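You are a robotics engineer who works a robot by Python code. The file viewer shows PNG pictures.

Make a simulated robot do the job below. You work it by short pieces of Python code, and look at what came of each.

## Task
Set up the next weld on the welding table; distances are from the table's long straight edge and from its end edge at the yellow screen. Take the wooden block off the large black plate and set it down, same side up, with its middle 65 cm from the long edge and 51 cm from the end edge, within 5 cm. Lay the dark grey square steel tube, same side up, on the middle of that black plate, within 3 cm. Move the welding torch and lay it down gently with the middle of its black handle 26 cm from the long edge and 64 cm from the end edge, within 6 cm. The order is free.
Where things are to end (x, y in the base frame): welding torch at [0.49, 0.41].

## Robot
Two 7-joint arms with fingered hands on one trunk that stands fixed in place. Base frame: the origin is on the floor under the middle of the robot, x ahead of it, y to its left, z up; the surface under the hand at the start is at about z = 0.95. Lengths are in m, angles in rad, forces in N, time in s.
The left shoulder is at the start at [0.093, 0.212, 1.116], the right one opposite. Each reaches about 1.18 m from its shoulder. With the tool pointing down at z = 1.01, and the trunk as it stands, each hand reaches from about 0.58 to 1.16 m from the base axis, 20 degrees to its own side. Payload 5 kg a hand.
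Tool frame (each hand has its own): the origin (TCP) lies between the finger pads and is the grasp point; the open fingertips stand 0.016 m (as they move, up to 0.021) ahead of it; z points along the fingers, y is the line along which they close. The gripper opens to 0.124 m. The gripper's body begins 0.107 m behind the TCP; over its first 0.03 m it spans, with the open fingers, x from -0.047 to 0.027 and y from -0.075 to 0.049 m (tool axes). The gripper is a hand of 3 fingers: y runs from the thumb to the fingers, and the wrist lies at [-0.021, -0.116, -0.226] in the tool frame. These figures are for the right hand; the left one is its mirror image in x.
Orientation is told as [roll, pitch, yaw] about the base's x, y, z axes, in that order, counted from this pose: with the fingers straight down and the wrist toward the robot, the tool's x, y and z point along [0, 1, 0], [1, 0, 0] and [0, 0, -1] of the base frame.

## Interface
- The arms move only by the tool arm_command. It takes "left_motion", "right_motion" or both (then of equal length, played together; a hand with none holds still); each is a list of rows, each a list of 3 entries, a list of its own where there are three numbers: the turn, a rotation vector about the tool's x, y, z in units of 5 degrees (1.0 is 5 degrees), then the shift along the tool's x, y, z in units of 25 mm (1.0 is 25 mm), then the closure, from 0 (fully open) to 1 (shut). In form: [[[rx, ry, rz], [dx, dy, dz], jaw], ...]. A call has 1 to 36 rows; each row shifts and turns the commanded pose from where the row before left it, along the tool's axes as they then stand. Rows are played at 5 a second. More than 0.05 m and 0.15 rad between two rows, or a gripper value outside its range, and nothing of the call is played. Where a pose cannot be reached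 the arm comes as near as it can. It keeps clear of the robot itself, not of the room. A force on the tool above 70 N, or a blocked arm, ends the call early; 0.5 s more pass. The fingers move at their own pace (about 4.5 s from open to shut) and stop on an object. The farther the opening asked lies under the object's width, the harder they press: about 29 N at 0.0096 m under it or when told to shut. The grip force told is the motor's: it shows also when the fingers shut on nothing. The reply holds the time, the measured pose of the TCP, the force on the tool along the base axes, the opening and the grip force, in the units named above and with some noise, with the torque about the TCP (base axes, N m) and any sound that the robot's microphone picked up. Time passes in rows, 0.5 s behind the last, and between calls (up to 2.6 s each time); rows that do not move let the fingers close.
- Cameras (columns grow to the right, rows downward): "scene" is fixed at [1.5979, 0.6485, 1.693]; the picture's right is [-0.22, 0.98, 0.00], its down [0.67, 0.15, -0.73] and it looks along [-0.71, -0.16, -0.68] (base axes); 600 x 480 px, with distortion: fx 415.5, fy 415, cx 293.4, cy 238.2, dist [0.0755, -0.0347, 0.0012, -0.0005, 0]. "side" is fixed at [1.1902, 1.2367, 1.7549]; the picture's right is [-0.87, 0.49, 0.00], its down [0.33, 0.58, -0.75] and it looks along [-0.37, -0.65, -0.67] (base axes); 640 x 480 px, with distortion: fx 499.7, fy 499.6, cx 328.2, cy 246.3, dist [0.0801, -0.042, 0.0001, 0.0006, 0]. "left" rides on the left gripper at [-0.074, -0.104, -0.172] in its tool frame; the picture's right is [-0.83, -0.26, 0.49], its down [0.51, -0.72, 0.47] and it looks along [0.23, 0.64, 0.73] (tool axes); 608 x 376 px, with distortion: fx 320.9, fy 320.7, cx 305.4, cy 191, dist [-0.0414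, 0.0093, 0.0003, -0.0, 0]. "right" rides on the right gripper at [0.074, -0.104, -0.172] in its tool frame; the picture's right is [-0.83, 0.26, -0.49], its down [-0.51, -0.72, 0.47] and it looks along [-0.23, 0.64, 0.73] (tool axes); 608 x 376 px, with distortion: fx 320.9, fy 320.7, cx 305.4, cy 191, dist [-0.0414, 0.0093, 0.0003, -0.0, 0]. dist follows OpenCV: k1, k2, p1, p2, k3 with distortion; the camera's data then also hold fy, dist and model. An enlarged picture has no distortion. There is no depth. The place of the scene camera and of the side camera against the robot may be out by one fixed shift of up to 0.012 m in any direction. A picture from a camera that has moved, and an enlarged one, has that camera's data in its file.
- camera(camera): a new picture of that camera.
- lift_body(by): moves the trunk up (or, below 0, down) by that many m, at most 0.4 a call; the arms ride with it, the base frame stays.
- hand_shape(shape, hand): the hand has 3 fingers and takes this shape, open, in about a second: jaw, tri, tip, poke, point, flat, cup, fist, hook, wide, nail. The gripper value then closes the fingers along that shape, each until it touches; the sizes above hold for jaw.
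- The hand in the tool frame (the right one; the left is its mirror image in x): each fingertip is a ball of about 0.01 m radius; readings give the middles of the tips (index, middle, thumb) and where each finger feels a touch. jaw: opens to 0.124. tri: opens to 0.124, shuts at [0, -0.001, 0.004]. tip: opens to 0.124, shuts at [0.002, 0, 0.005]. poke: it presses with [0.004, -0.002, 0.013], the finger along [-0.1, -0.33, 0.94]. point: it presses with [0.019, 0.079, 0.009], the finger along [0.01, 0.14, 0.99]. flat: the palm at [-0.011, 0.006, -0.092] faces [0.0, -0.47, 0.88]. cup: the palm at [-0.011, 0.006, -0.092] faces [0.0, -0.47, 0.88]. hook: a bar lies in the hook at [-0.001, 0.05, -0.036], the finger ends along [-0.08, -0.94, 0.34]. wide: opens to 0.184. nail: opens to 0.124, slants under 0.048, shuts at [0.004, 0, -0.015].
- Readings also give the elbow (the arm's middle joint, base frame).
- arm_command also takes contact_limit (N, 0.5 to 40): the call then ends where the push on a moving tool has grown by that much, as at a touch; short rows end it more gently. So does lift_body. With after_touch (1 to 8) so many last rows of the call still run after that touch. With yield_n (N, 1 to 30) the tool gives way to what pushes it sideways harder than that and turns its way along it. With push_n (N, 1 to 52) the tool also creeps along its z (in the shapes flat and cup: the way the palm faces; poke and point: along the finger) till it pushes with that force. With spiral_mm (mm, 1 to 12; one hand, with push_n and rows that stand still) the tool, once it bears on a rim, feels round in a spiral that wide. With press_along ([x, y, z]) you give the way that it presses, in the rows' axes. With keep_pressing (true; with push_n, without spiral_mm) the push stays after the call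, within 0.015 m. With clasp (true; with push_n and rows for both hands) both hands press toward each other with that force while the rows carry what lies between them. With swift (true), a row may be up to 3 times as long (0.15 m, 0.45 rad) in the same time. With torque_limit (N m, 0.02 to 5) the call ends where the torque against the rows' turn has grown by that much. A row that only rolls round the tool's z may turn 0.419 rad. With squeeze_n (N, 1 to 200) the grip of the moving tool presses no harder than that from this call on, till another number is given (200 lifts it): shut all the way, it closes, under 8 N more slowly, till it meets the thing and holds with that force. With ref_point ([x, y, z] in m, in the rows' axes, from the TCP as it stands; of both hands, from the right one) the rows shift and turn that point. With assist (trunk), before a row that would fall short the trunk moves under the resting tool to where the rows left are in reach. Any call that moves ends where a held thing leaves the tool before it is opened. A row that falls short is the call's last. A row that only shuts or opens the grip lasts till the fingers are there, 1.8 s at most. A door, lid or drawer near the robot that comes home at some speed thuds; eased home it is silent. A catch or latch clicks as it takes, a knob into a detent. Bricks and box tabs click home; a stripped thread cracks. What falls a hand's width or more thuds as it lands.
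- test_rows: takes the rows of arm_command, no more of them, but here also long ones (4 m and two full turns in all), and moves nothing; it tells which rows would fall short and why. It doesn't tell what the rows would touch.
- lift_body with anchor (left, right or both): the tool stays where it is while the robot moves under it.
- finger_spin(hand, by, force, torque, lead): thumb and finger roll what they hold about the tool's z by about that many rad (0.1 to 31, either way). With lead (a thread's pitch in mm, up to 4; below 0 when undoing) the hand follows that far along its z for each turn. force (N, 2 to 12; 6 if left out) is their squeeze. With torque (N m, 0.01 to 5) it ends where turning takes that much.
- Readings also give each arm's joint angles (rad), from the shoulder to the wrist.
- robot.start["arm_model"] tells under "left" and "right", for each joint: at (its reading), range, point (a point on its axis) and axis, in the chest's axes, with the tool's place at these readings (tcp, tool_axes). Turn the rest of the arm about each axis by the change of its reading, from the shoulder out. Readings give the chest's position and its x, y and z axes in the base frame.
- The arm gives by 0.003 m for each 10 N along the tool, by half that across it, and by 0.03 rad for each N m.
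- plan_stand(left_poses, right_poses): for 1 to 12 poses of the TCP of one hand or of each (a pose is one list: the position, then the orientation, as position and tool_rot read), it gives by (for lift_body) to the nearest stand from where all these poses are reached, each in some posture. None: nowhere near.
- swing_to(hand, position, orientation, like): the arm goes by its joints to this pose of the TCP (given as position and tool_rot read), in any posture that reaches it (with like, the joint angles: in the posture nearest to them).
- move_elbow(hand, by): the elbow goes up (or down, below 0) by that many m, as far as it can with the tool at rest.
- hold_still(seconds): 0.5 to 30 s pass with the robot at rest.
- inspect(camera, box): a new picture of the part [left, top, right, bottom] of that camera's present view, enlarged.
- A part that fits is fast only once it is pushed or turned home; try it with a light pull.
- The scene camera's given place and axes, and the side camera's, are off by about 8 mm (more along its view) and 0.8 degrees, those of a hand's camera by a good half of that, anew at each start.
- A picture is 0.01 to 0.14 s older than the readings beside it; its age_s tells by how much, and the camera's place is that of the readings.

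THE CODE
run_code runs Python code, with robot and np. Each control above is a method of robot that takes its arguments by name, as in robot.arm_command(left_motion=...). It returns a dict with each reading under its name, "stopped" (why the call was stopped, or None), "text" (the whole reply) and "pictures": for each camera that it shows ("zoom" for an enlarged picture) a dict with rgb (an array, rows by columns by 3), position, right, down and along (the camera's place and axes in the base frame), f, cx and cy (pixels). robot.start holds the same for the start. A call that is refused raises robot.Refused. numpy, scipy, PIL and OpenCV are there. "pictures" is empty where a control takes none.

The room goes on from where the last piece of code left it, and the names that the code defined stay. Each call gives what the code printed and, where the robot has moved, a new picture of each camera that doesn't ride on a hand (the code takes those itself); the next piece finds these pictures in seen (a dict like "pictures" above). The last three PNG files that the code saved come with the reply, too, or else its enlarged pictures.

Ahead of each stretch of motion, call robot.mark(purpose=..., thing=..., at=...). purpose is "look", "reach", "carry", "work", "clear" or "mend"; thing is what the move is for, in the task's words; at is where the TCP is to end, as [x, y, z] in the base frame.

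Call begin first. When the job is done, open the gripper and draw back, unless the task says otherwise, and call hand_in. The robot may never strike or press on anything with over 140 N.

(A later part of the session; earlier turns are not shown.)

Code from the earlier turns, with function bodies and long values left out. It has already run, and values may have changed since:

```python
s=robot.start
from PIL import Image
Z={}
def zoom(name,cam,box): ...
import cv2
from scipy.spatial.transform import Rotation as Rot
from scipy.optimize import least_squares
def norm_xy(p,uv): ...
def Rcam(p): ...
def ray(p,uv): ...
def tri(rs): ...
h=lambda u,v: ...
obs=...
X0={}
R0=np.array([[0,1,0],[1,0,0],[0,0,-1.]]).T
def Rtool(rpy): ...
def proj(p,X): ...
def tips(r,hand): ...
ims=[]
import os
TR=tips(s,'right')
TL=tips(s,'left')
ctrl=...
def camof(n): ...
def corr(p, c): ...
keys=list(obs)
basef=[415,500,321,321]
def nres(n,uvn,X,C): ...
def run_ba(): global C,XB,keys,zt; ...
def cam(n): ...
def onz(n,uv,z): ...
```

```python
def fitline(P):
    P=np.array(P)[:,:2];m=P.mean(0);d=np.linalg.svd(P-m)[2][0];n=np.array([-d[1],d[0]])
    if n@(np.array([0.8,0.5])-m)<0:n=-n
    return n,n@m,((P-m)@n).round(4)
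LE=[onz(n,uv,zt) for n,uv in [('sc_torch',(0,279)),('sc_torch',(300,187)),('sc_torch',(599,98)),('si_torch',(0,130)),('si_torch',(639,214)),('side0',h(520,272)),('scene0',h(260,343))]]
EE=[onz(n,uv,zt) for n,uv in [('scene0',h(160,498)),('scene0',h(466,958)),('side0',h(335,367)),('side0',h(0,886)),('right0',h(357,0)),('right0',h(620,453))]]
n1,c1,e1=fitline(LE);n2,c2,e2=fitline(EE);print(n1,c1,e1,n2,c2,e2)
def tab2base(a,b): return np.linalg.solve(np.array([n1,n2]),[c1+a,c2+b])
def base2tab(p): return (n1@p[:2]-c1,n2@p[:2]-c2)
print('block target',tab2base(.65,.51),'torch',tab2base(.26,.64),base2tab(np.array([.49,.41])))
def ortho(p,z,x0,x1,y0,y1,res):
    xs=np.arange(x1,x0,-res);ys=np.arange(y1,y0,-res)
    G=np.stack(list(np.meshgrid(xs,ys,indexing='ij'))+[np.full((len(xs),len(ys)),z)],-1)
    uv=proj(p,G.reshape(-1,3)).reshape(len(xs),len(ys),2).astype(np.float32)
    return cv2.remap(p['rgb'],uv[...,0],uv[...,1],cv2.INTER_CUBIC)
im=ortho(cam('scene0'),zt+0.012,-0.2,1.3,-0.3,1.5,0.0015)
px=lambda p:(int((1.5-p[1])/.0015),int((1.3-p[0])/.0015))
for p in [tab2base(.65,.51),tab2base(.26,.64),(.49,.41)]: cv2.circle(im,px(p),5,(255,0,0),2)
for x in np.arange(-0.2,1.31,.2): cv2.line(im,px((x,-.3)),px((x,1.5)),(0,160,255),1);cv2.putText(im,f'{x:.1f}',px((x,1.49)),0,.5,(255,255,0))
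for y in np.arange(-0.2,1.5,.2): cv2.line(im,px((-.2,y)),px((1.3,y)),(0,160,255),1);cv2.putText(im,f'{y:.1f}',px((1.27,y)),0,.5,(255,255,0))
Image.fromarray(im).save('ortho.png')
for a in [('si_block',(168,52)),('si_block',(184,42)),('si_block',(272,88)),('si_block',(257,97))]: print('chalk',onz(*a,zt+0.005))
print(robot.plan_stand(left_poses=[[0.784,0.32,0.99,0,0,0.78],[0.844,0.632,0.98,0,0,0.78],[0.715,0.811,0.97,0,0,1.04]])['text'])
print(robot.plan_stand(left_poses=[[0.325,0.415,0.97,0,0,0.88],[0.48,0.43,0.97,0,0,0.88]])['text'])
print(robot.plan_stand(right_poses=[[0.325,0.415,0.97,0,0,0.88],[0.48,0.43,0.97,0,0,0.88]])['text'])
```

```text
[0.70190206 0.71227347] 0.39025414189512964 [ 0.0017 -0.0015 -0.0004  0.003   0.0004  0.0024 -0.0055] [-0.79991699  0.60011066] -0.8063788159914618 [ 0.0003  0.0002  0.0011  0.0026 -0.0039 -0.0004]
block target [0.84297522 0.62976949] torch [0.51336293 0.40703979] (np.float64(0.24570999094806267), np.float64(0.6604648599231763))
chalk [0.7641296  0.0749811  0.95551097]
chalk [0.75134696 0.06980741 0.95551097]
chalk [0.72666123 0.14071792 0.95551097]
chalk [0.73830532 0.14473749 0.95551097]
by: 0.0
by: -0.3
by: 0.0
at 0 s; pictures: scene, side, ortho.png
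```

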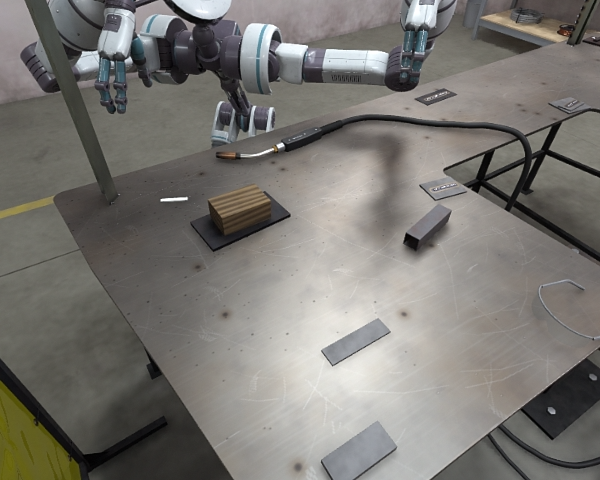

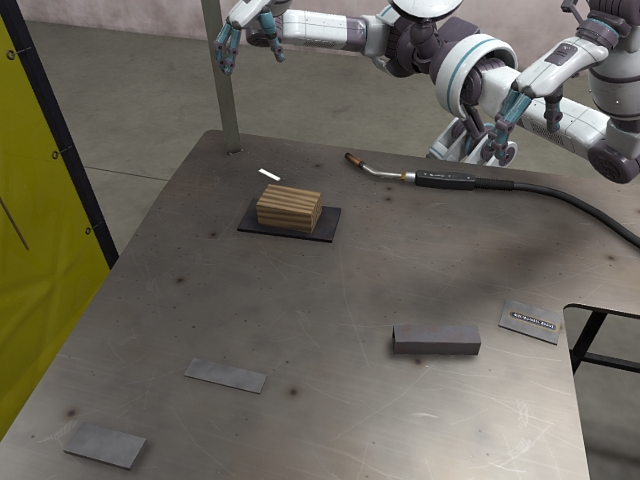

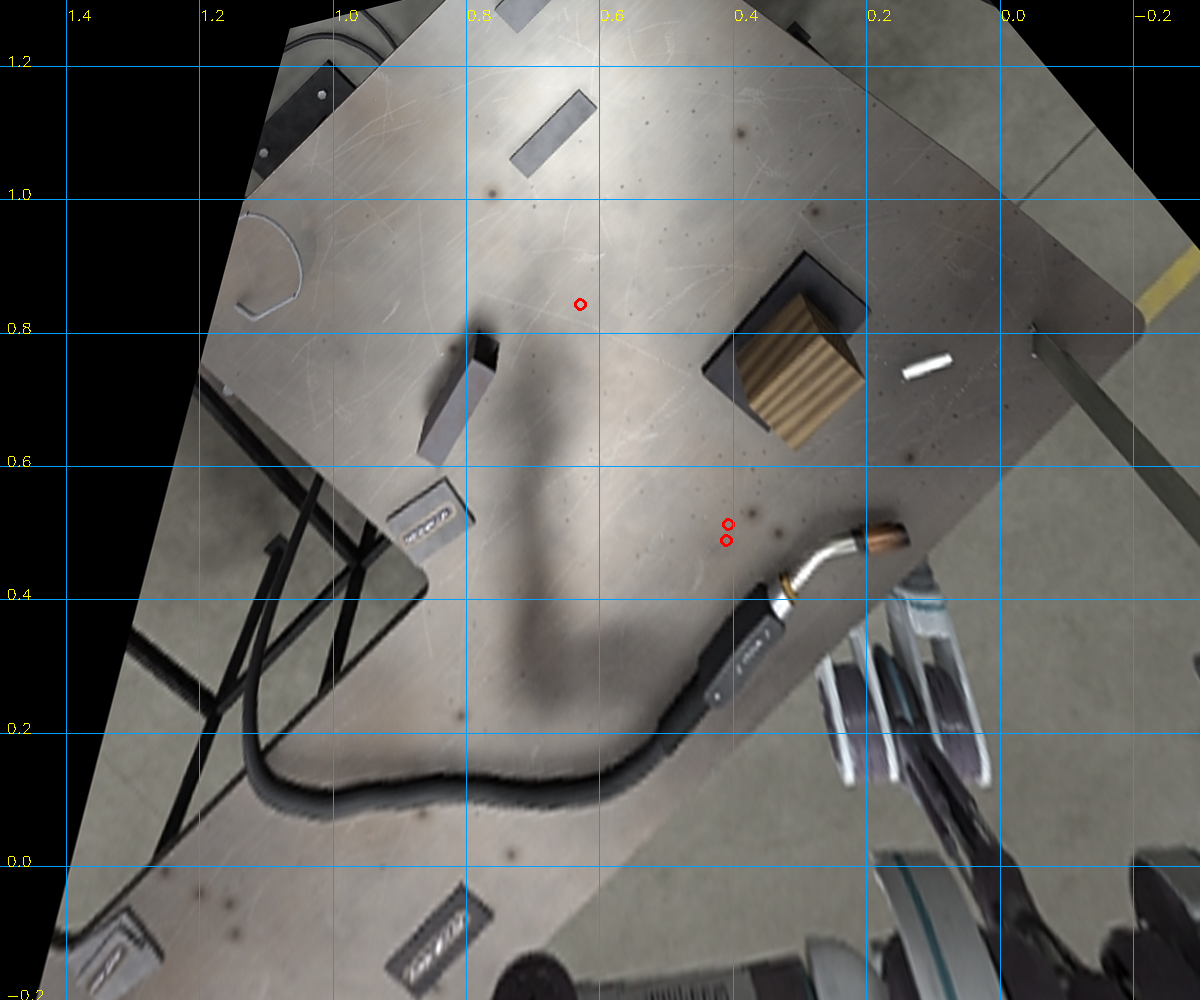

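```python
from scipy.interpolate import CubicSpline,PchipInterpolator
from scipy.spatial.transform import Slerp
def rows_from(p,R,poses):
    rows=[]
    for q,Rq,j in poses:
        rv=Rot.from_matrix(R.T@Rq).as_rotvec()/np.radians(5)
        d=R.T@(q-p)/0.025
        rows.append([rv.tolist(),d.tolist(),float(np.clip(j,0,1))]);p,R=q,Rq
    return rows
def bez(P,t):
    P=np.array(P,float)
    while len(P)>1:P=P[:-1]*(1-t)+P[1:]*t
    return P[0]
def path(P,Ra,Rb,ja,jb,n,rot=(0,0.85),jaw=(0,0.8),ease=(True,True)):
    ts=np.linspace(0,1,400);Q=np.array([bez(P,t) for t in ts])
    L=np.r_[0,np.cumsum(np.linalg.norm(np.diff(Q,axis=0),axis=1))]
    u=(np.arange(n)+.5)/n
    v=np.ones(n)
    if ease[0]:v*=np.sin(np.clip(u/0.25,0,1)*np.pi/2)
    if ease[1]:v*=np.sin(np.clip((1-u)/0.35,0,1)*np.pi/2)
    S=np.cumsum(v)/v.sum()
    sl=Slerp([0,1],Rot.from_matrix([Ra,Rb]));out=[]
    for f in S:
        q=np.array([np.interp(f*L[-1],L,Q[:,i]) for i in range(3)])
        a=np.clip((f-rot[0])/(rot[1]-rot[0]),0,1);b=np.clip((f-jaw[0])/(jaw[1]-jaw[0]),0,1)
        out.append((q,sl(a).as_matrix(),ja+(jb-ja)*b))
    return out
def pose(r,hd): return np.array(r[hd+'_position']),Rtool(r[hd+'_tool_rot'])
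def fk(hd,q,r=s):
    m=s['arm_model'][hd];T=np.eye(4);pts=[]
    for i in range(7):
        a=np.array(m['axis'][i]);p=np.array(m['point'][i])
        pts.append(T[:3,:3]@p+T[:3,3])
        Ri=Rot.from_rotvec(a/np.linalg.norm(a)*(q[i]-m['at'][i])).as_matrix()
        Ti=np.eye(4);Ti[:3,:3]=Ri;Ti[:3,3]=p-Ri@p;T=T@Ti
    Rc=np.array(r['chest axes']).T;pc=np.array(r['chest position'])
    tcp=T[:3,:3]@np.array(m['tcp'])+T[:3,3];R=T[:3,:3]@np.array(m['tool_axes']).T
    return pc+Rc@tcp,Rc@R,pc+np.array(pts)@Rc.T
for hd in['left','right']:
    a,b,c=fk(hd,s[hd+'_joint angles']);print(a.round(3),c.round(3))
def ik(hd,q0,p,R,r=s,w=0.01):
    lo,hi=np.array(s['arm_model'][hd]['range']).T
    q0=np.clip(q0,lo+1e-3,hi-1e-3)
    def f(q):
        a,b,_=fk(hd,q,r);return np.r_[(a-p),0.3*Rot.from_matrix(b.T@R).as_rotvec(),w*(q-q0)]
    so=least_squares(f,q0,bounds=(lo,hi));return so.x,np.linalg.norm(so.fun[:6])
def sim(hd,q,poses,r=s,ev=4):
    for i,(p,R,j) in enumerate(poses):
        q,e=ik(hd,np.array(q),p,R,r)
        if i%ev==ev-1 or i==len(poses)-1:
            c=fk(hd,q,r)[2];print(i,p.round(3),q.round(2),round(e,4),'elbow',c[3].round(3),'wr',c[5].round(3))
    return q
bc=np.mean([XB[k] for k in['bA','bB','bC','bD']],0);pc_=np.mean([XB[k] for k in['pA','pB','pC','pD']],0);tc=np.mean([XB[k] for k in['tA','tB','tC','tD']],0)
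def yawof(a):
    d=XB[a+'B']-XB[a+'A']+XB[a+'C']-XB[a+'D'];w=XB[a+'D']-XB[a+'A']+XB[a+'C']-XB[a+'B'];print(a,np.linalg.norm(d)/2,np.linalg.norm(w)/2);return np.arctan2(d[1],d[0])-np.pi/2
by,py,ty=yawof('b'),yawof('p'),yawof('t');print(bc,pc_,tc,by,py,ty)
p,R=pose(s,'left')
g=np.r_[bc[:2],0.995]
P1=path([p,[0.72,0.40,1.25],g+[0,0,0.2],g+[0,0,0.13],g],R,Rtool([0,0,by]),0,0,24)
print(robot.test_rows(left_motion=rows_from(p,R,P1))['text'])
q=sim('left',s['left_joint angles'],P1)
p,R=pose(s,'right')
g=np.array([0.33,0.41,0.972])
P2=path([p,[0.45,0.35,1.25],g+[0,0,0.2],g+[0,0,0.13],g],R,Rtool([0,0,0.88]),0,0,24)
print(robot.test_rows(right_motion=rows_from(p,R,P2))['text'])
q=sim('right',s['right_joint angles'],P2)
```

```text
[0.473 0.693 1.283] [[0.094 0.128 1.117]
 [0.094 0.212 1.117]
 [0.094 0.355 1.115]
 [0.114 0.69  1.14 ]
 [0.192 0.723 1.258]
 [0.357 0.715 1.509]
 [0.39  0.715 1.465]]
[0.742 0.063 1.257] [[ 0.094 -0.128  1.117]
 [ 0.094 -0.212  1.117]
 [ 0.231 -0.248  1.14 ]
 [ 0.555 -0.303  1.214]
 [ 0.601 -0.198  1.304]
 [ 0.626  0.042  1.483]
 [ 0.659  0.042  1.439]]
b 0.1389514691233318 0.08903581978206877
p 0.23983199443496828 0.12947900383614397
t 0.16000421054829173 0.039504265362392724
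[0.7837183  0.32038619 1.02112402] [0.78335164 0.3203988  0.95990235] [0.71524187 0.811425   0.98950112] 0.7870792320071023 0.8569346948809899 1.0406434152010404
every row is in reach
left fingertips at the last pose, as now bent (base frame): [[0.84, 0.363, 0.991], [0.822, 0.381, 0.99], [0.732, 0.268, 0.993]]
3 [0.515 0.644 1.277] [ 0.57  1.6   0.92  1.7   1.57 -1.81  0.23] 0.0 elbow [0.117 0.689 1.161] wr [0.398 0.654 1.502]
7 [0.602 0.54  1.259] [ 0.42  1.8   0.84  1.82  1.57 -1.62  0.64] 0.0001 elbow [0.142 0.672 1.243] wr [0.485 0.528 1.485]
11 [0.688 0.436 1.229] [ 0.23  2.06  0.82  1.83  1.56 -1.48  1.06] 0.0001 elbow [0.209 0.621 1.339] wr [0.576 0.401 1.455]
15 [0.764 0.345 1.161] [ 0.03  2.31  0.81  1.79  1.53 -1.41  1.44] 0.0 elbow [0.301 0.548 1.389] wr [0.66  0.289 1.386]
19 [0.783 0.321 1.045] [-0.12  2.37  0.76  1.85  1.43 -1.34  1.71] 0.0 elbow [0.353 0.528 1.369] wr [0.687 0.254 1.27 ]
23 [0.784 0.32  0.995] [-0.18  2.37  0.73  1.87  1.37 -1.3   1.78] 0.0 elbow [0.366 0.529 1.353] wr [0.687 0.253 1.221]
every row is in reach
right fingertips at the last pose, as now bent (base frame): [[0.37, 0.47, 0.968], [0.39, 0.455, 0.967], [0.286, 0.354, 0.97]]
3 [0.688 0.114 1.255] [ 2.35  0.2  -0.97  1.67  1.13 -2.01  1.14] 0.0 elbow [ 0.558 -0.279  1.221] wr [0.575 0.08  1.48 ]
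7 [0.582 0.213 1.243] [ 2.36  0.05 -0.96  1.77  1.2  -2.    1.21] 0.0 elbow [ 0.561 -0.206  1.226] wr [0.479 0.156 1.469]
11 [0.471 0.308 1.215] [ 2.36 -0.14 -0.98  1.83  1.23 -1.95  1.26] 0.0 elbow [ 0.552 -0.117  1.223] wr [0.382 0.23  1.44 ]
15 [0.366 0.387 1.146] [ 2.31 -0.3  -1.07  1.88  1.18 -1.85  1.29] 0.0 elbow [ 0.535 -0.038  1.195] wr [0.297 0.291 1.372]
19 [0.331 0.41  1.025] [ 2.18 -0.32 -1.27  1.98  1.05 -1.71  1.31] 0.0 elbow [ 0.537 -0.028  1.129] wr [0.273 0.307 1.251]
23 [0.33  0.41  0.972] [ 2.13 -0.31 -1.37  2.01  0.98 -1.66  1.34] 0.0 elbow [ 0.539 -0.034  1.102] wr [0.273 0.307 1.198]
at 0 s; pictures: scene, side
```

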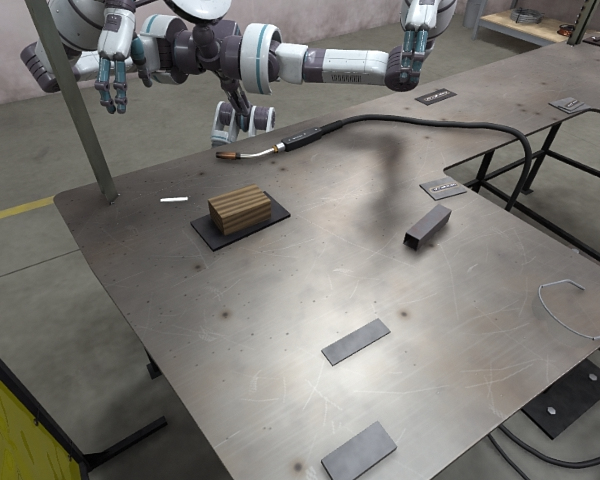

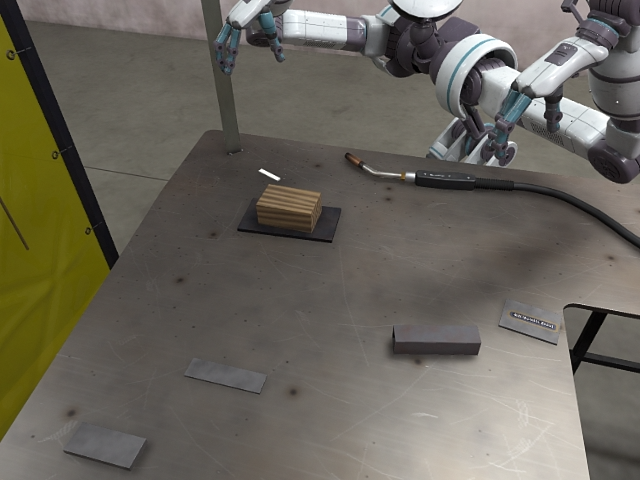

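```python
cmd={hd:[*pose(s,hd),0.0] for hd in['left','right']}
last=s
def show(r,hd):
    print('stopped',r['stopped'],'t',r['time'])
    for l in r['text'].split('\n'):
        if not l.startswith('right' if hd=='left' else 'left') and not l.startswith('time'): print('  ',l)
def go(hd,poses,quiet=False,**kw):
    global last
    r=robot.arm_command(**{hd+'_motion':rows_from(cmd[hd][0],cmd[hd][1],poses)},**kw)
    if r['stopped'] is None: cmd[hd]=list(poses[-1])
    else: cmd[hd]=[np.array(r[hd+'_position']),Rtool(r[hd+'_tool_rot']),cmd[hd][2]]
    last=r
    if not quiet: show(r,hd)
    return r
def snap(name,c,scale=2,pts=None):
    p=robot.camera(camera=c)['pictures'][c];Z[name]=p
    im=cv2.resize(p['rgb'],None,fx=scale,fy=scale,interpolation=cv2.INTER_CUBIC)
    if pts is not None:
        for uv in proj(cam(name),np.array(pts)): cv2.circle(im,(int(round((uv[0]+.5)*scale-.5)),int(round((uv[1]+.5)*scale-.5))),4,(255,0,0),1)
    Image.fromarray(im).save(name+'.png');return p
Rb=Rtool([0,0,by])
gb=np.r_[bc[:2],1.001]-Rb[:,0]*0.002
pre=gb+[0,0,0.065]
p,R,j=cmd['left']
P1=path([p,[0.66,0.47,1.21],pre+[0,0,0.11],pre+[0,0,0.06],pre],R,Rb,0,0,20)
print(robot.test_rows(left_motion=rows_from(p,R,P1))['text'])
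robot.mark(purpose='reach',thing='wooden block',at=gb.tolist())
r=go('left',P1)
snap('l_1','left',pts=[XB[k] for k in['bA','bB','bC','bD','pA','pB','pC','pD','bCb']]);
```

```text
every row is in reach
left fingertips at the last pose, as now bent (base frame): [[0.841, 0.362, 1.062], [0.823, 0.379, 1.061], [0.734, 0.267, 1.064]]
stopped None t 4.4
   left_position: [0.7839, 0.3181, 1.0669]
   left_tool_rot: [0.004, 0.003, 0.786]
   left_contact_force: [-0.5, 0.2, 0.0]
   left_torque: [0.01, 0.01, 0.03]
   left_opening: 0.1236
   left_gripper_force: 0.1
   left_shape: jaw
   left_fingertips: [[-0.0087, 0.0706, 0.0038], [0.015, 0.0709, 0.005], [-0.0003, -0.0718, 0.0015]]
   left_joint angles: [-0.093, 2.386, 0.763, 1.82, 1.47, -1.358, 1.681]
   left_elbow: [0.35, 0.523, 1.3766]
   left joints allow a turn about the tool's z of: [3.491, -1.222]
   trunk travel left (down, up): [-0.306, 0.258]
   chest position: [0.0764, -0.0004, 1.1267]
   chest axes: [[0.8219, -0.0001, -0.5697], [0.0, 1.0, -0.0001], [0.5697, 0.0, 0.8219]]
at 4 s; pictures: scene, side, l_1.png
```

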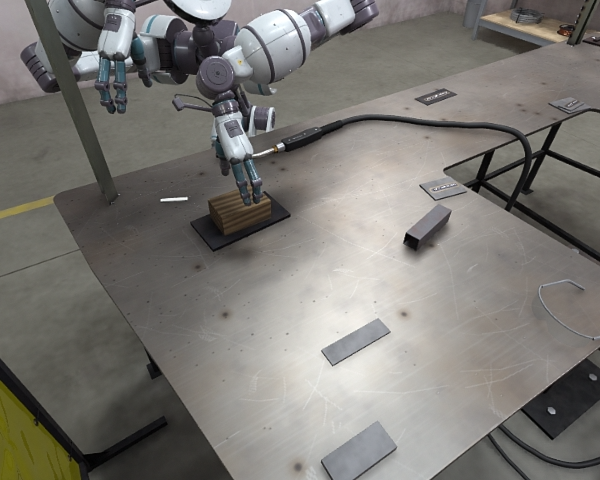

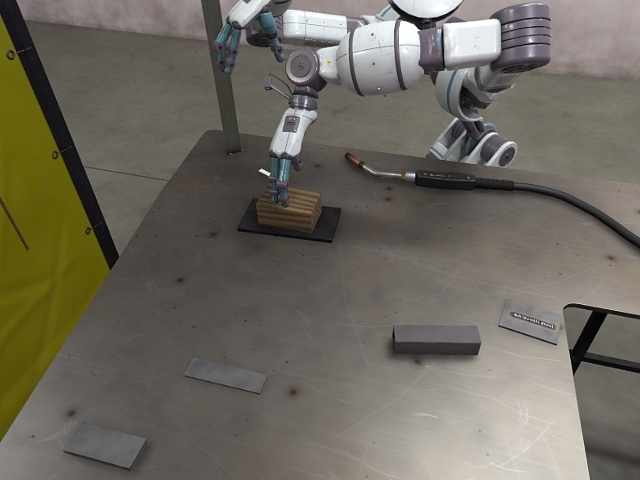

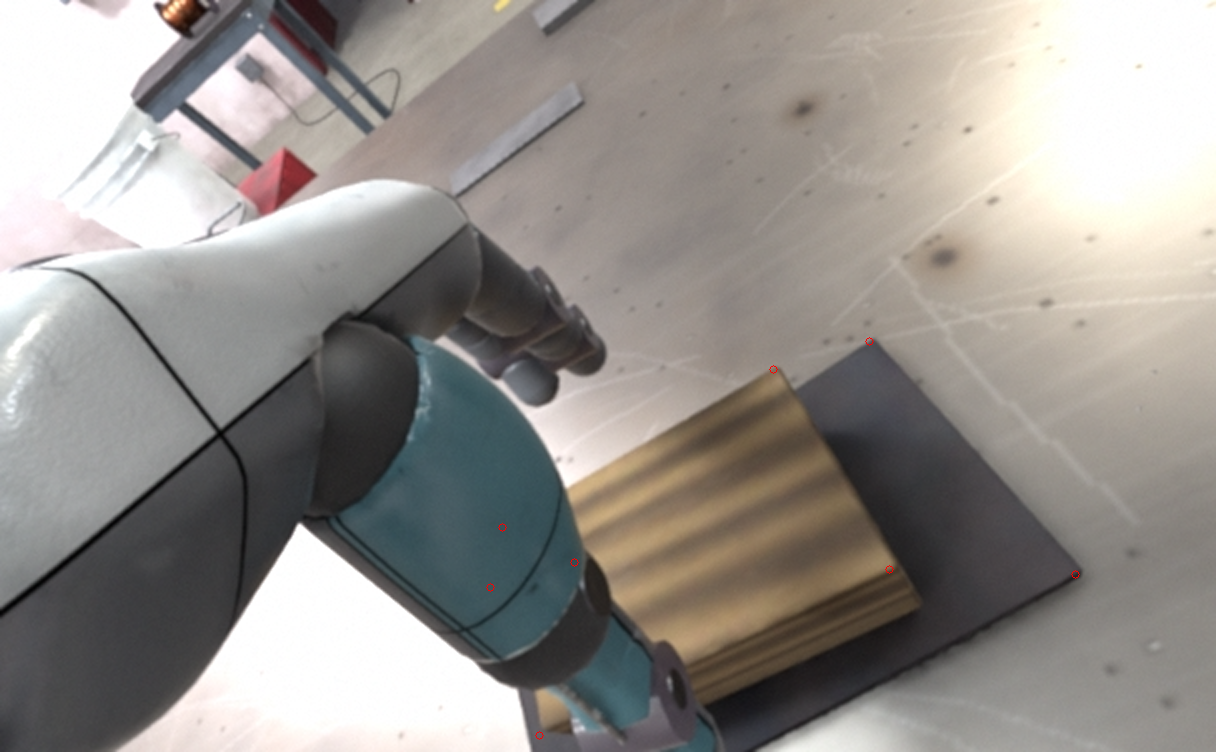

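```python
p,R,j=cmd['left']
P=path([p,gb],R,Rb,0,0.08,6,jaw=(0.5,1))+[(gb,Rb,0.45)]*3
r=go('left',P)
zoom('sc_g','scene',[180,130,310,260]);
```

```text
stopped None t 7.5
   left_position: [0.7852, 0.3191, 1.0011]
   left_tool_rot: [0.004, 0.003, 0.786]
   left_contact_force: [0.6, -0.2, 0.1]
   left_mean force: [-0.71, -0.16, 0.26]
   left_torque: [-0.04, 0.0, -0.03]
   left_opening: 0.0859
   left_gripper_force: 29.1
   left_shape: jaw
   left_fingertips: [[-0.0083, 0.0508, 0.0043], [0.0155, 0.0519, 0.0052], [-0.0003, -0.0515, 0.0037]]
   left_touch: [[-0.0076, 0.0449, 0.0043], [0.0153, 0.0437, 0.0043], [0.0, -0.0444, 0.0036]]
   left_joint angles: [-0.159, 2.384, 0.723, 1.862, 1.393, -1.293, 1.768]
   left_elbow: [0.3647, 0.5273, 1.3631]
   left joints allow a turn about the tool's z of: [3.84, -1.396]
   trunk travel left (down, up): [-0.306, 0.258]
   chest position: [0.0765, -0.0006, 1.1267]
   chest axes: [[0.8218, 0.0, -0.5697], [0.0, 1.0, 0.0001], [0.5697, 0.0, 0.8218]]
sc_g {'position': array([1.5979, 0.6485, 1.693 ]), 'right': array([-0.2182,  0.9759,  0.    ]), 'down': array([ 0.6678,  0.1493, -0.7292]), 'along': array([-0.7117, -0.1591, -0.6843]), 'f': 1533.4, 'cx': 477.2, 'cy': 398.1, 'age_s': 0.081, 'rgb': (479, 600, 3)}
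at 8 s; pictures: scene, side, sc_g.png
```

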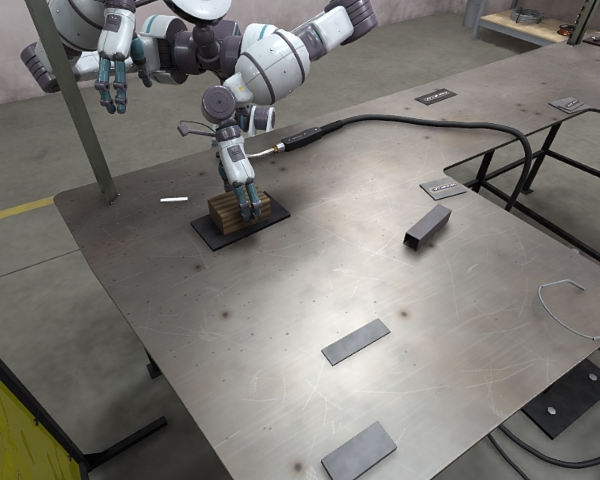

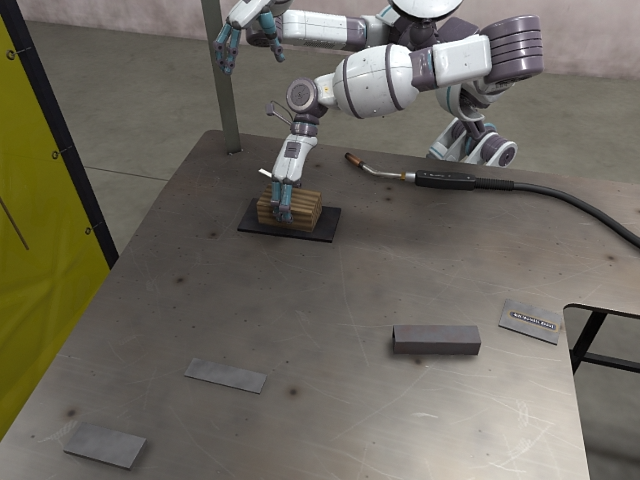

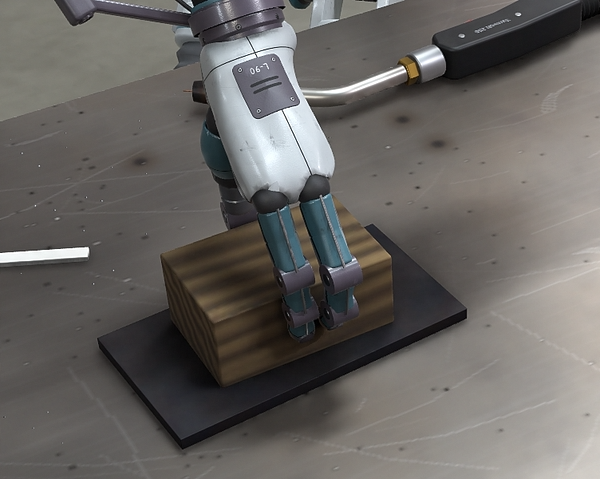

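```python
bt=np.array([0.839,0.629])
pb=np.r_[bt+(gb[:2]-bc[:2]),0.9916]
p,R,j=cmd['left']
e=pb+[0,0,0.009]
P=path([p,p+[0,0,0.09],(p+e)/2+[0,0,0.06],e+[0,0,0.08],e],R,Rb,j,j,18)
print(robot.test_rows(left_motion=rows_from(p,R,P))['text'])
robot.mark(purpose='carry',thing='wooden block',at=pb.tolist())
r=go('left',P)
if r['stopped'] is None:
    P=[(e-[0,0,0.002*i],Rb,j) for i in range(1,8)]
    r=go('left',P,contact_limit=3.5)
zoom('sc_g','scene',[290,180,460,320]);
```

```text
every row is in reach
left fingertips at the last pose, as now bent (base frame): [[0.881, 0.657, 0.995], [0.865, 0.675, 0.995], [0.803, 0.59, 0.996]]
stopped stopped in row 9 (left hand): the held thing left the tool; the commanded pose is now the measured one t 9.6
   left_position: [0.8119, 0.4685, 1.0643]
   left_tool_rot: [0.003, 0.006, 0.785]
   left_contact_force: [-0.5, 0.5, -0.3]
   left_torque: [-0.02, -0.02, 0.0]
   left_opening: 0.0628
   left_gripper_force: 0.1
   left_shape: jaw
   left_fingertips: [[-0.0077, 0.0431, 0.0051], [0.0157, 0.0422, 0.0053], [0.001, -0.0442, 0.0041]]
   left_joint angles: [-0.08, 2.229, 0.686, 1.662, 1.419, -1.274, 1.408]
   left_elbow: [0.3107, 0.5755, 1.3419]
   left joints allow a turn about the tool's z of: [2.967, -1.571]
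   trunk travel left (down, up): [-0.306, 0.258]
   chest position: [0.0767, 0.0015, 1.1263]
   chest axes: [[0.8221, -0.0005, -0.5694], [0.0001, 1.0, -0.0007], [0.5694, 0.0005, 0.8221]]
   stopped in row 9 (left hand): the held thing left the tool; the commanded pose is now the measured one
sc_g {'position': array([1.5979, 0.6485, 1.693 ]), 'right': array([-0.2182,  0.9759,  0.    ]), 'down': array([ 0.6678,  0.1493, -0.7292]), 'along': array([-0.7117, -0.1591, -0.6843]), 'f': 1422.9, 'cx': 23.4, 'cy': 199.1, 'age_s': 0.036, 'rgb': (479, 600, 3)}
at 10 s; pictures: scene, side, sc_g.png
```

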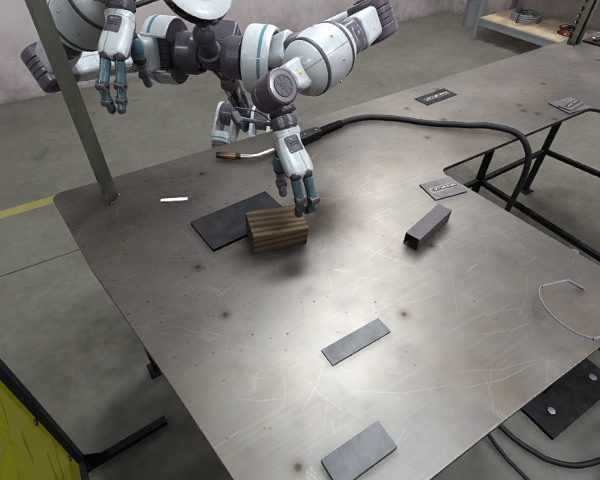

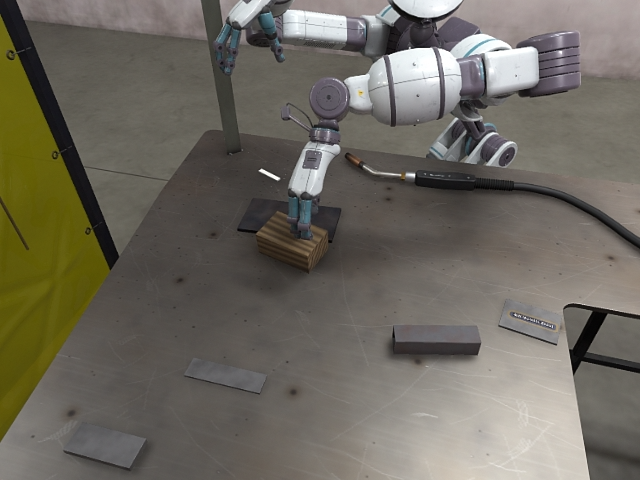

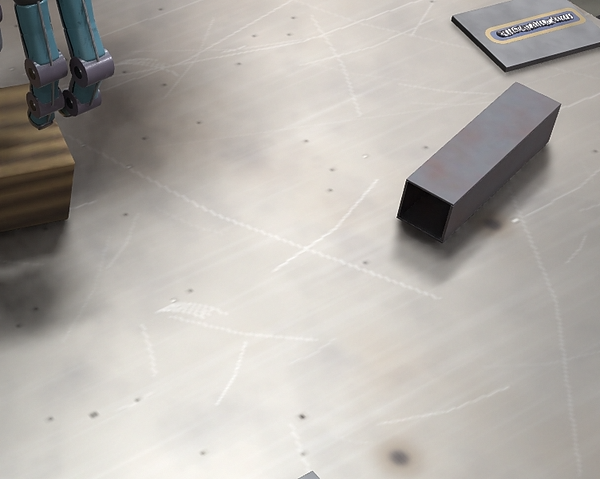

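```python
zoom('sc_b2','scene',[215,180,335,275]);zoom('si_b2','side',[225,185,355,285]);snap('l_2','left',pts=[XB[k] for k in['pA','pB','pC','pD']]);
```

```text
sc_b2 {'position': array([1.5979, 0.6485, 1.693 ]), 'right': array([-0.2182,  0.9759,  0.    ]), 'down': array([ 0.6678,  0.1493, -0.7292]), 'along': array([-0.7117, -0.1591, -0.6843]), 'f': 2082.2, 'cx': 391.7, 'cy': 292.7, 'age_s': 0.036, 'rgb': (479, 600, 3)}
si_b2 {'position': array([1.1902, 1.2367, 1.7549]), 'right': array([-0.8698,  0.4935,  0.    ]), 'down': array([ 0.3287,  0.5793, -0.7459]), 'along': array([-0.3681, -0.6488, -0.666 ]), 'f': 2400.2, 'cx': 502.5, 'cy': 294.1, 'age_s': 0.061, 'rgb': (480, 640, 3)}
at 10 s; pictures: sc_b2.png, si_b2.png, l_2.png
```

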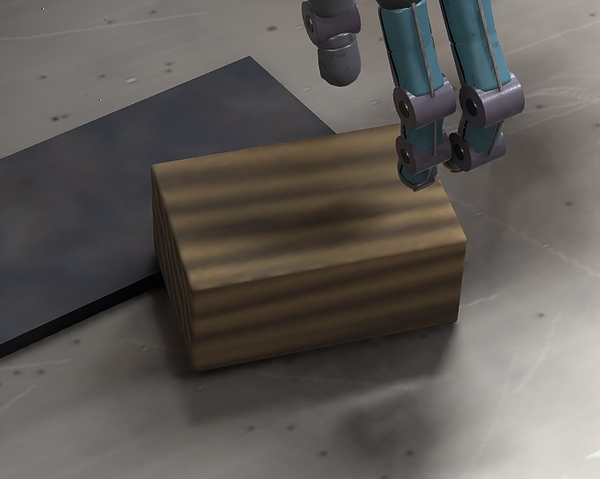

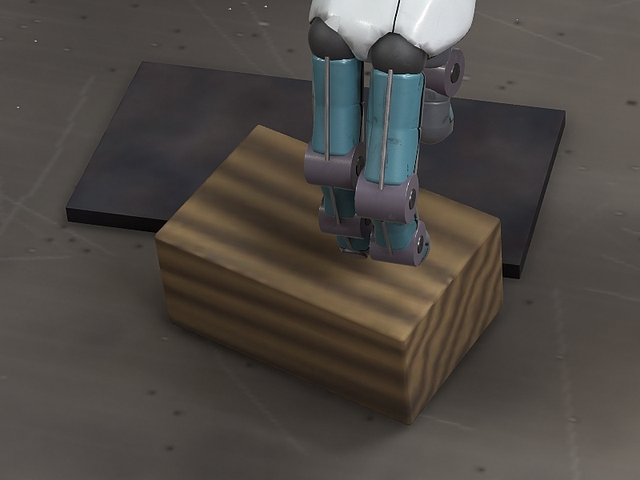

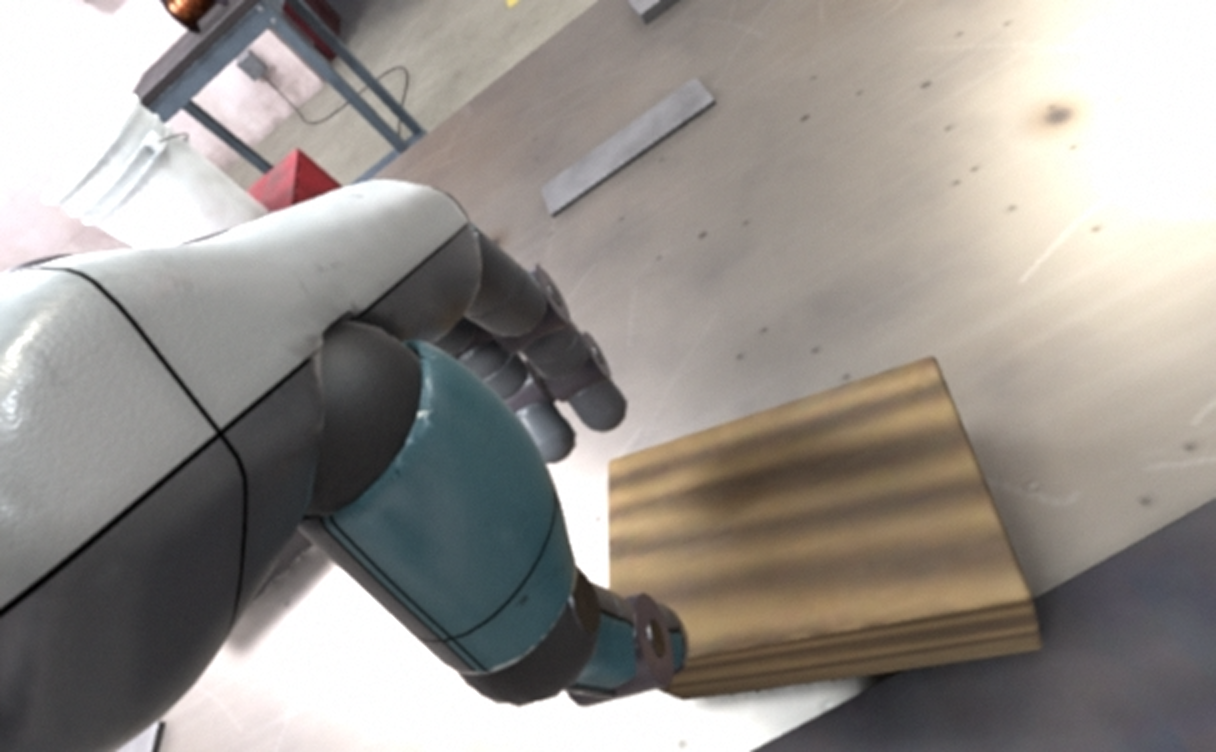

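```python
def fitbox(o,dims,x0):
    L,W,H=dims
    loc={'A':(-1,-1),'B':(-1,1),'C':(1,1),'D':(1,-1)}
    def pt(k,v): 
        a,b=loc[k[0]];return v[:3]+Rot.from_euler('xyz',v[3:]).as_matrix()@np.array([a*W/2,b*L/2,-H/2 if len(k)>1 else H/2])
    def f(v): return np.concatenate([(proj(cam(n),pt(k,v))[0]-uv)/Z[n]['f']*np.linalg.norm(pt(k,v)-Z[n]['position']) for n,k,uv in o])
    so=least_squares(f,x0);print('fit',so.x.round(4),'rms',np.sqrt(np.mean(so.fun**2)).round(4));return so.x
BD=(0.139,0.089,0.061)
v=fitbox([('sc_b2','A',(151,165)),('sc_b2','D',(191,293)),('sc_b2','C',(467,241)),('sc_b2','Cb',(458,321)),('sc_b2','Db',(194,371)),
('si_b2','A',(259,124)),('si_b2','B',(500,218)),('si_b2','C',(404,343)),('si_b2','D',(154,235)),('si_b2','Cb',(408,425)),('si_b2','Db',(167,316)),
('l_2','D',h(935,356)),('l_2','C',h(609,461)),('l_2','A',h(1033,598)),('l_2','Ab',h(1041,648))],BD,[0.85,0.4,0.98,0,0,0.5])
print(last['text'])
```

```text
fit [ 0.8332  0.4319  0.987  -0.0331  0.0883  0.5304] rms 0.0011
time: 9.6
left_position: [0.8119, 0.4685, 1.0643]
left_tool_rot: [0.003, 0.006, 0.785]
left_contact_force: [-0.5, 0.5, -0.3]
left_torque: [-0.02, -0.02, 0.0]
left_opening: 0.0628
left_gripper_force: 0.1
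left_shape: jaw
left_fingertips: [[-0.0077, 0.0431, 0.0051], [0.0157, 0.0422, 0.0053], [0.001, -0.0442, 0.0041]]
left_joint angles: [-0.08, 2.229, 0.686, 1.662, 1.419, -1.274, 1.408]
left_elbow: [0.3107, 0.5755, 1.3419]
right_position: [0.7423, 0.0636, 1.257]
right_tool_rot: [0.001, 0.0, 0.001]
right_contact_force: [-0.2, 0.5, 0.9]
right_torque: [0.04, 0.01, -0.04]
right_opening: 0.1236
right_gripper_force: 0.1
right_shape: jaw
right_fingertips: [[0.0088, 0.0708, 0.0041], [-0.0161, 0.0728, 0.0052], [0.0003, -0.0721, 0.0028]]
right_joint angles: [2.34, 0.253, -0.96, 1.597, 1.066, -2.011, 1.082]
right_elbow: [0.5535, -0.3034, 1.2135]
left joints allow a turn about the tool's z of: [2.967, -1.571]
trunk travel left (down, up): [-0.306, 0.258]
chest position: [0.0767, 0.0015, 1.1263]
chest axes: [[0.8221, -0.0005, -0.5694], [0.0001, 1.0, -0.0007], [0.5694, 0.0005, 0.8221]]
stopped in row 9 (left hand): the held thing left the tool; the commanded pose is now the measured one
at 10 s; pictures: none, as the robot has not moved
```

```python
Rg=Rtool(v[3:])
g2=v[:3]-Rg[:,2]*0.005-Rg[:,0]*0.001
p,R,j=cmd['left']
a=g2-Rg[:,2]*0.060
P=path([p,a+[0,0,0.016],a],R,Rg,0.3,0,10,jaw=(0,0.3),ease=(True,False))+path([a,g2],Rg,Rg,0,0.05,7,jaw=(0.6,1),ease=(False,True))+[(g2,Rg,1.0)]*4
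print(robot.test_rows(left_motion=rows_from(p,R,P))['text'])
robot.mark(purpose='mend',thing='wooden block',at=g2.tolist())
r=go('left',P)
zoom('sc_b3','scene',[215,180,335,275]);zoom('si_b3','side',[225,185,355,285]);snap('l_3','left');
```

```text
every row is in reach
left fingertips at the last pose, as now bent (base frame): [[0.874, 0.445, 0.985], [0.862, 0.465, 0.984], [0.795, 0.408, 0.993]]
stopped None t 15.7
   left_position: [0.8335, 0.431, 0.9936]
   left_tool_rot: [-0.037, 0.081, 0.531]
   left_contact_force: [1.9, 1.0, 1.4]
   left_mean force: [1.32, 1.15, 1.29]
   left_torque: [0.02, -0.09, 0.0]
   left_opening: 0.1068
   left_gripper_force: 28.9
   left_shape: jaw
   left_fingertips: [[-0.0082, 0.0607, 0.0071], [0.0164, 0.0522, 0.0045], [0.0002, -0.0554, 0.0055]]
   left_touch: [[-0.0102, 0.0457, -0.0228], [0.0167, 0.0454, 0.0049], [-0.0023, -0.0443, -0.0237]]
   left_joint angles: [-0.206, 2.22, 0.717, 1.644, 1.468, -1.068, 1.218]
   left_elbow: [0.3338, 0.5814, 1.3069]
   left joints allow a turn about the tool's z of: [2.793, -1.745]
   trunk travel left (down, up): [-0.306, 0.258]
   chest position: [0.0761, -0.0001, 1.1266]
   chest axes: [[0.8222, 0.0, -0.5693], [0.0, 1.0, -0.0001], [0.5693, 0.0001, 0.8222]]
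sc_b3 {'position': array([1.5979, 0.6485, 1.693 ]), 'right': array([-0.2182,  0.9759,  0.    ]), 'down': array([ 0.6678,  0.1493, -0.7292]), 'along': array([-0.7117, -0.1591, -0.6843]), 'f': 2082.2, 'cx': 391.7, 'cy': 292.7, 'age_s': 0.077, 'rgb': (479, 600, 3)}
si_b3 {'position': array([1.1902, 1.2367, 1.7549]), 'right': array([-0.8698,  0.4935,  0.    ]), 'down': array([ 0.3287,  0.5793, -0.7459]), 'along': array([-0.3681, -0.6488, -0.666 ]), 'f': 2400.2, 'cx': 502.5, 'cy': 294.1, 'age_s': 0.035, 'rgb': (480, 640, 3)}
at 16 s; pictures: scene, side, sc_b3.png, si_b3.png, l_3.png
```

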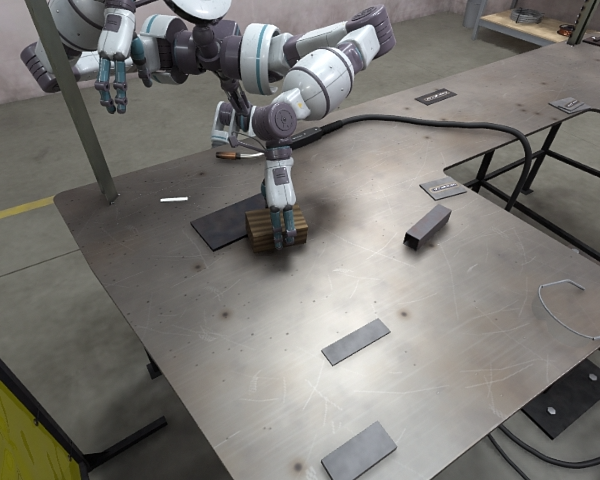

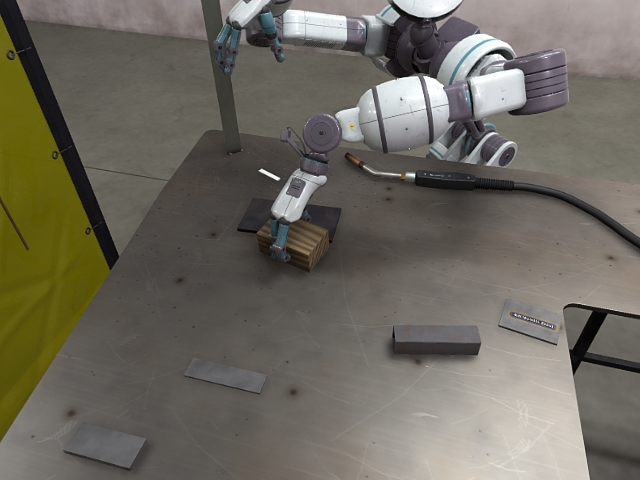

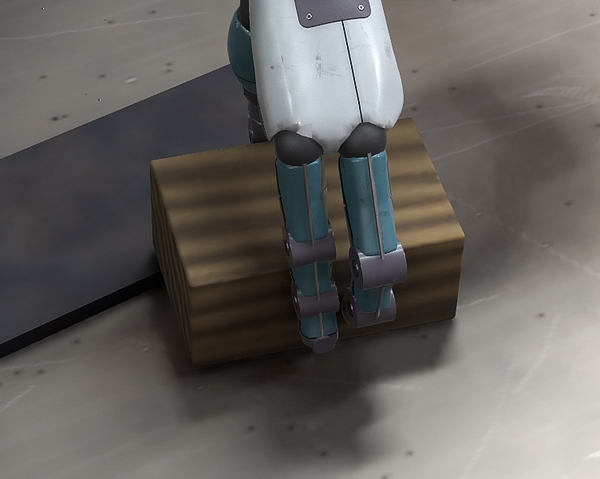

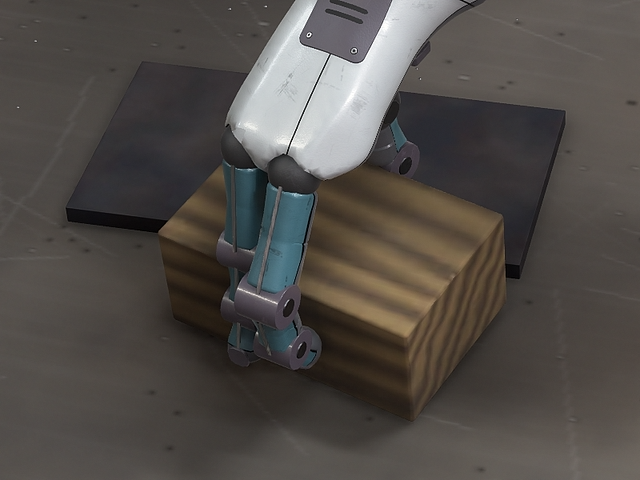

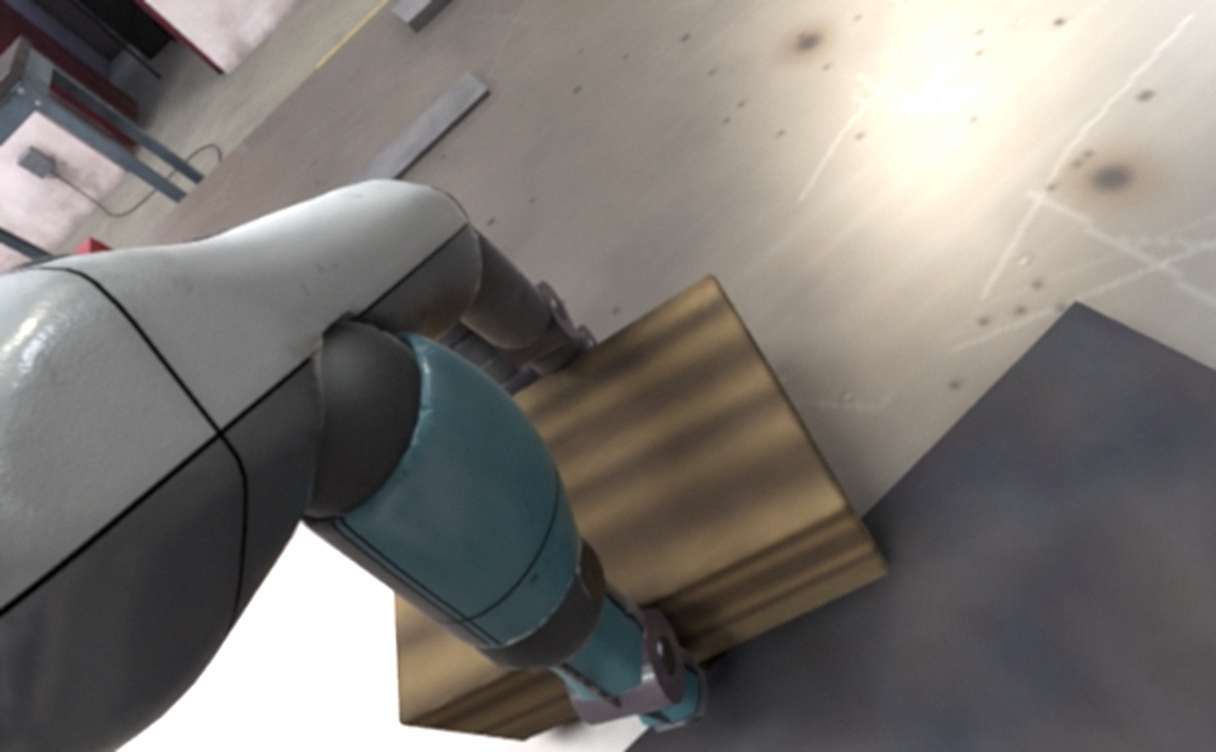

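```python
p,R,j=cmd['left']
Rl=Rtool([0,0,v[5]])
e=p+[0,0,0.014]
P=path([p,e],R,Rl,1,1,6,rot=(0,1))+[(e,Rl,1.0)]*3
robot.mark(purpose='mend',thing='wooden block',at=e.tolist())
r=go('left',P)
zoom('sc_b3','scene',[215,180,335,275]);zoom('si_b3','side',[225,185,355,285]);snap('l_4','left');
```

```text
stopped None t 17.7
   left_position: [0.833, 0.4298, 1.0067]
   left_tool_rot: [0.0, 0.002, 0.535]
   left_contact_force: [-0.3, -0.1, -4.0]
   left_mean force: [0.06, -0.35, -3.88]
   left_torque: [0.04, 0.02, 0.02]
   left_opening: 0.1049
   left_gripper_force: 28.4
   left_shape: jaw
   left_fingertips: [[-0.0089, 0.0589, 0.0073], [0.0162, 0.0504, 0.0045], [0.0007, -0.0579, 0.0049]]
   left_touch: [[-0.0102, 0.0428, -0.023], [0.0164, 0.0427, 0.0047], [-0.0013, -0.0469, -0.0253]]
   left_joint angles: [-0.168, 2.225, 0.695, 1.691, 1.375, -1.079, 1.283]
   left_elbow: [0.3285, 0.5762, 1.3185]
   left joints allow a turn about the tool's z of: [2.967, -1.745]
   trunk travel left (down, up): [-0.306, 0.258]
   chest position: [0.0765, 0.0, 1.1266]
   chest axes: [[0.8219, -0.0001, -0.5696], [0.0, 1.0, -0.0002], [0.5696, 0.0002, 0.8219]]
sc_b3 {'position': array([1.5979, 0.6485, 1.693 ]), 'right': array([-0.2182,  0.9759,  0.    ]), 'down': array([ 0.6678,  0.1493, -0.7292]), 'along': array([-0.7117, -0.1591, -0.6843]), 'f': 2082.2, 'cx': 391.7, 'cy': 292.7, 'age_s': 0.071, 'rgb': (479, 600, 3)}
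si_b3 {'position': array([1.1902, 1.2367, 1.7549]), 'right': array([-0.8698,  0.4935,  0.    ]), 'down': array([ 0.3287,  0.5793, -0.7459]), 'along': array([-0.3681, -0.6488, -0.666 ]), 'f': 2400.2, 'cx': 502.5, 'cy': 294.1, 'age_s': 0.096, 'rgb': (480, 640, 3)}
at 18 s; pictures: scene, side, sc_b3.png, si_b3.png, l_4.png
```

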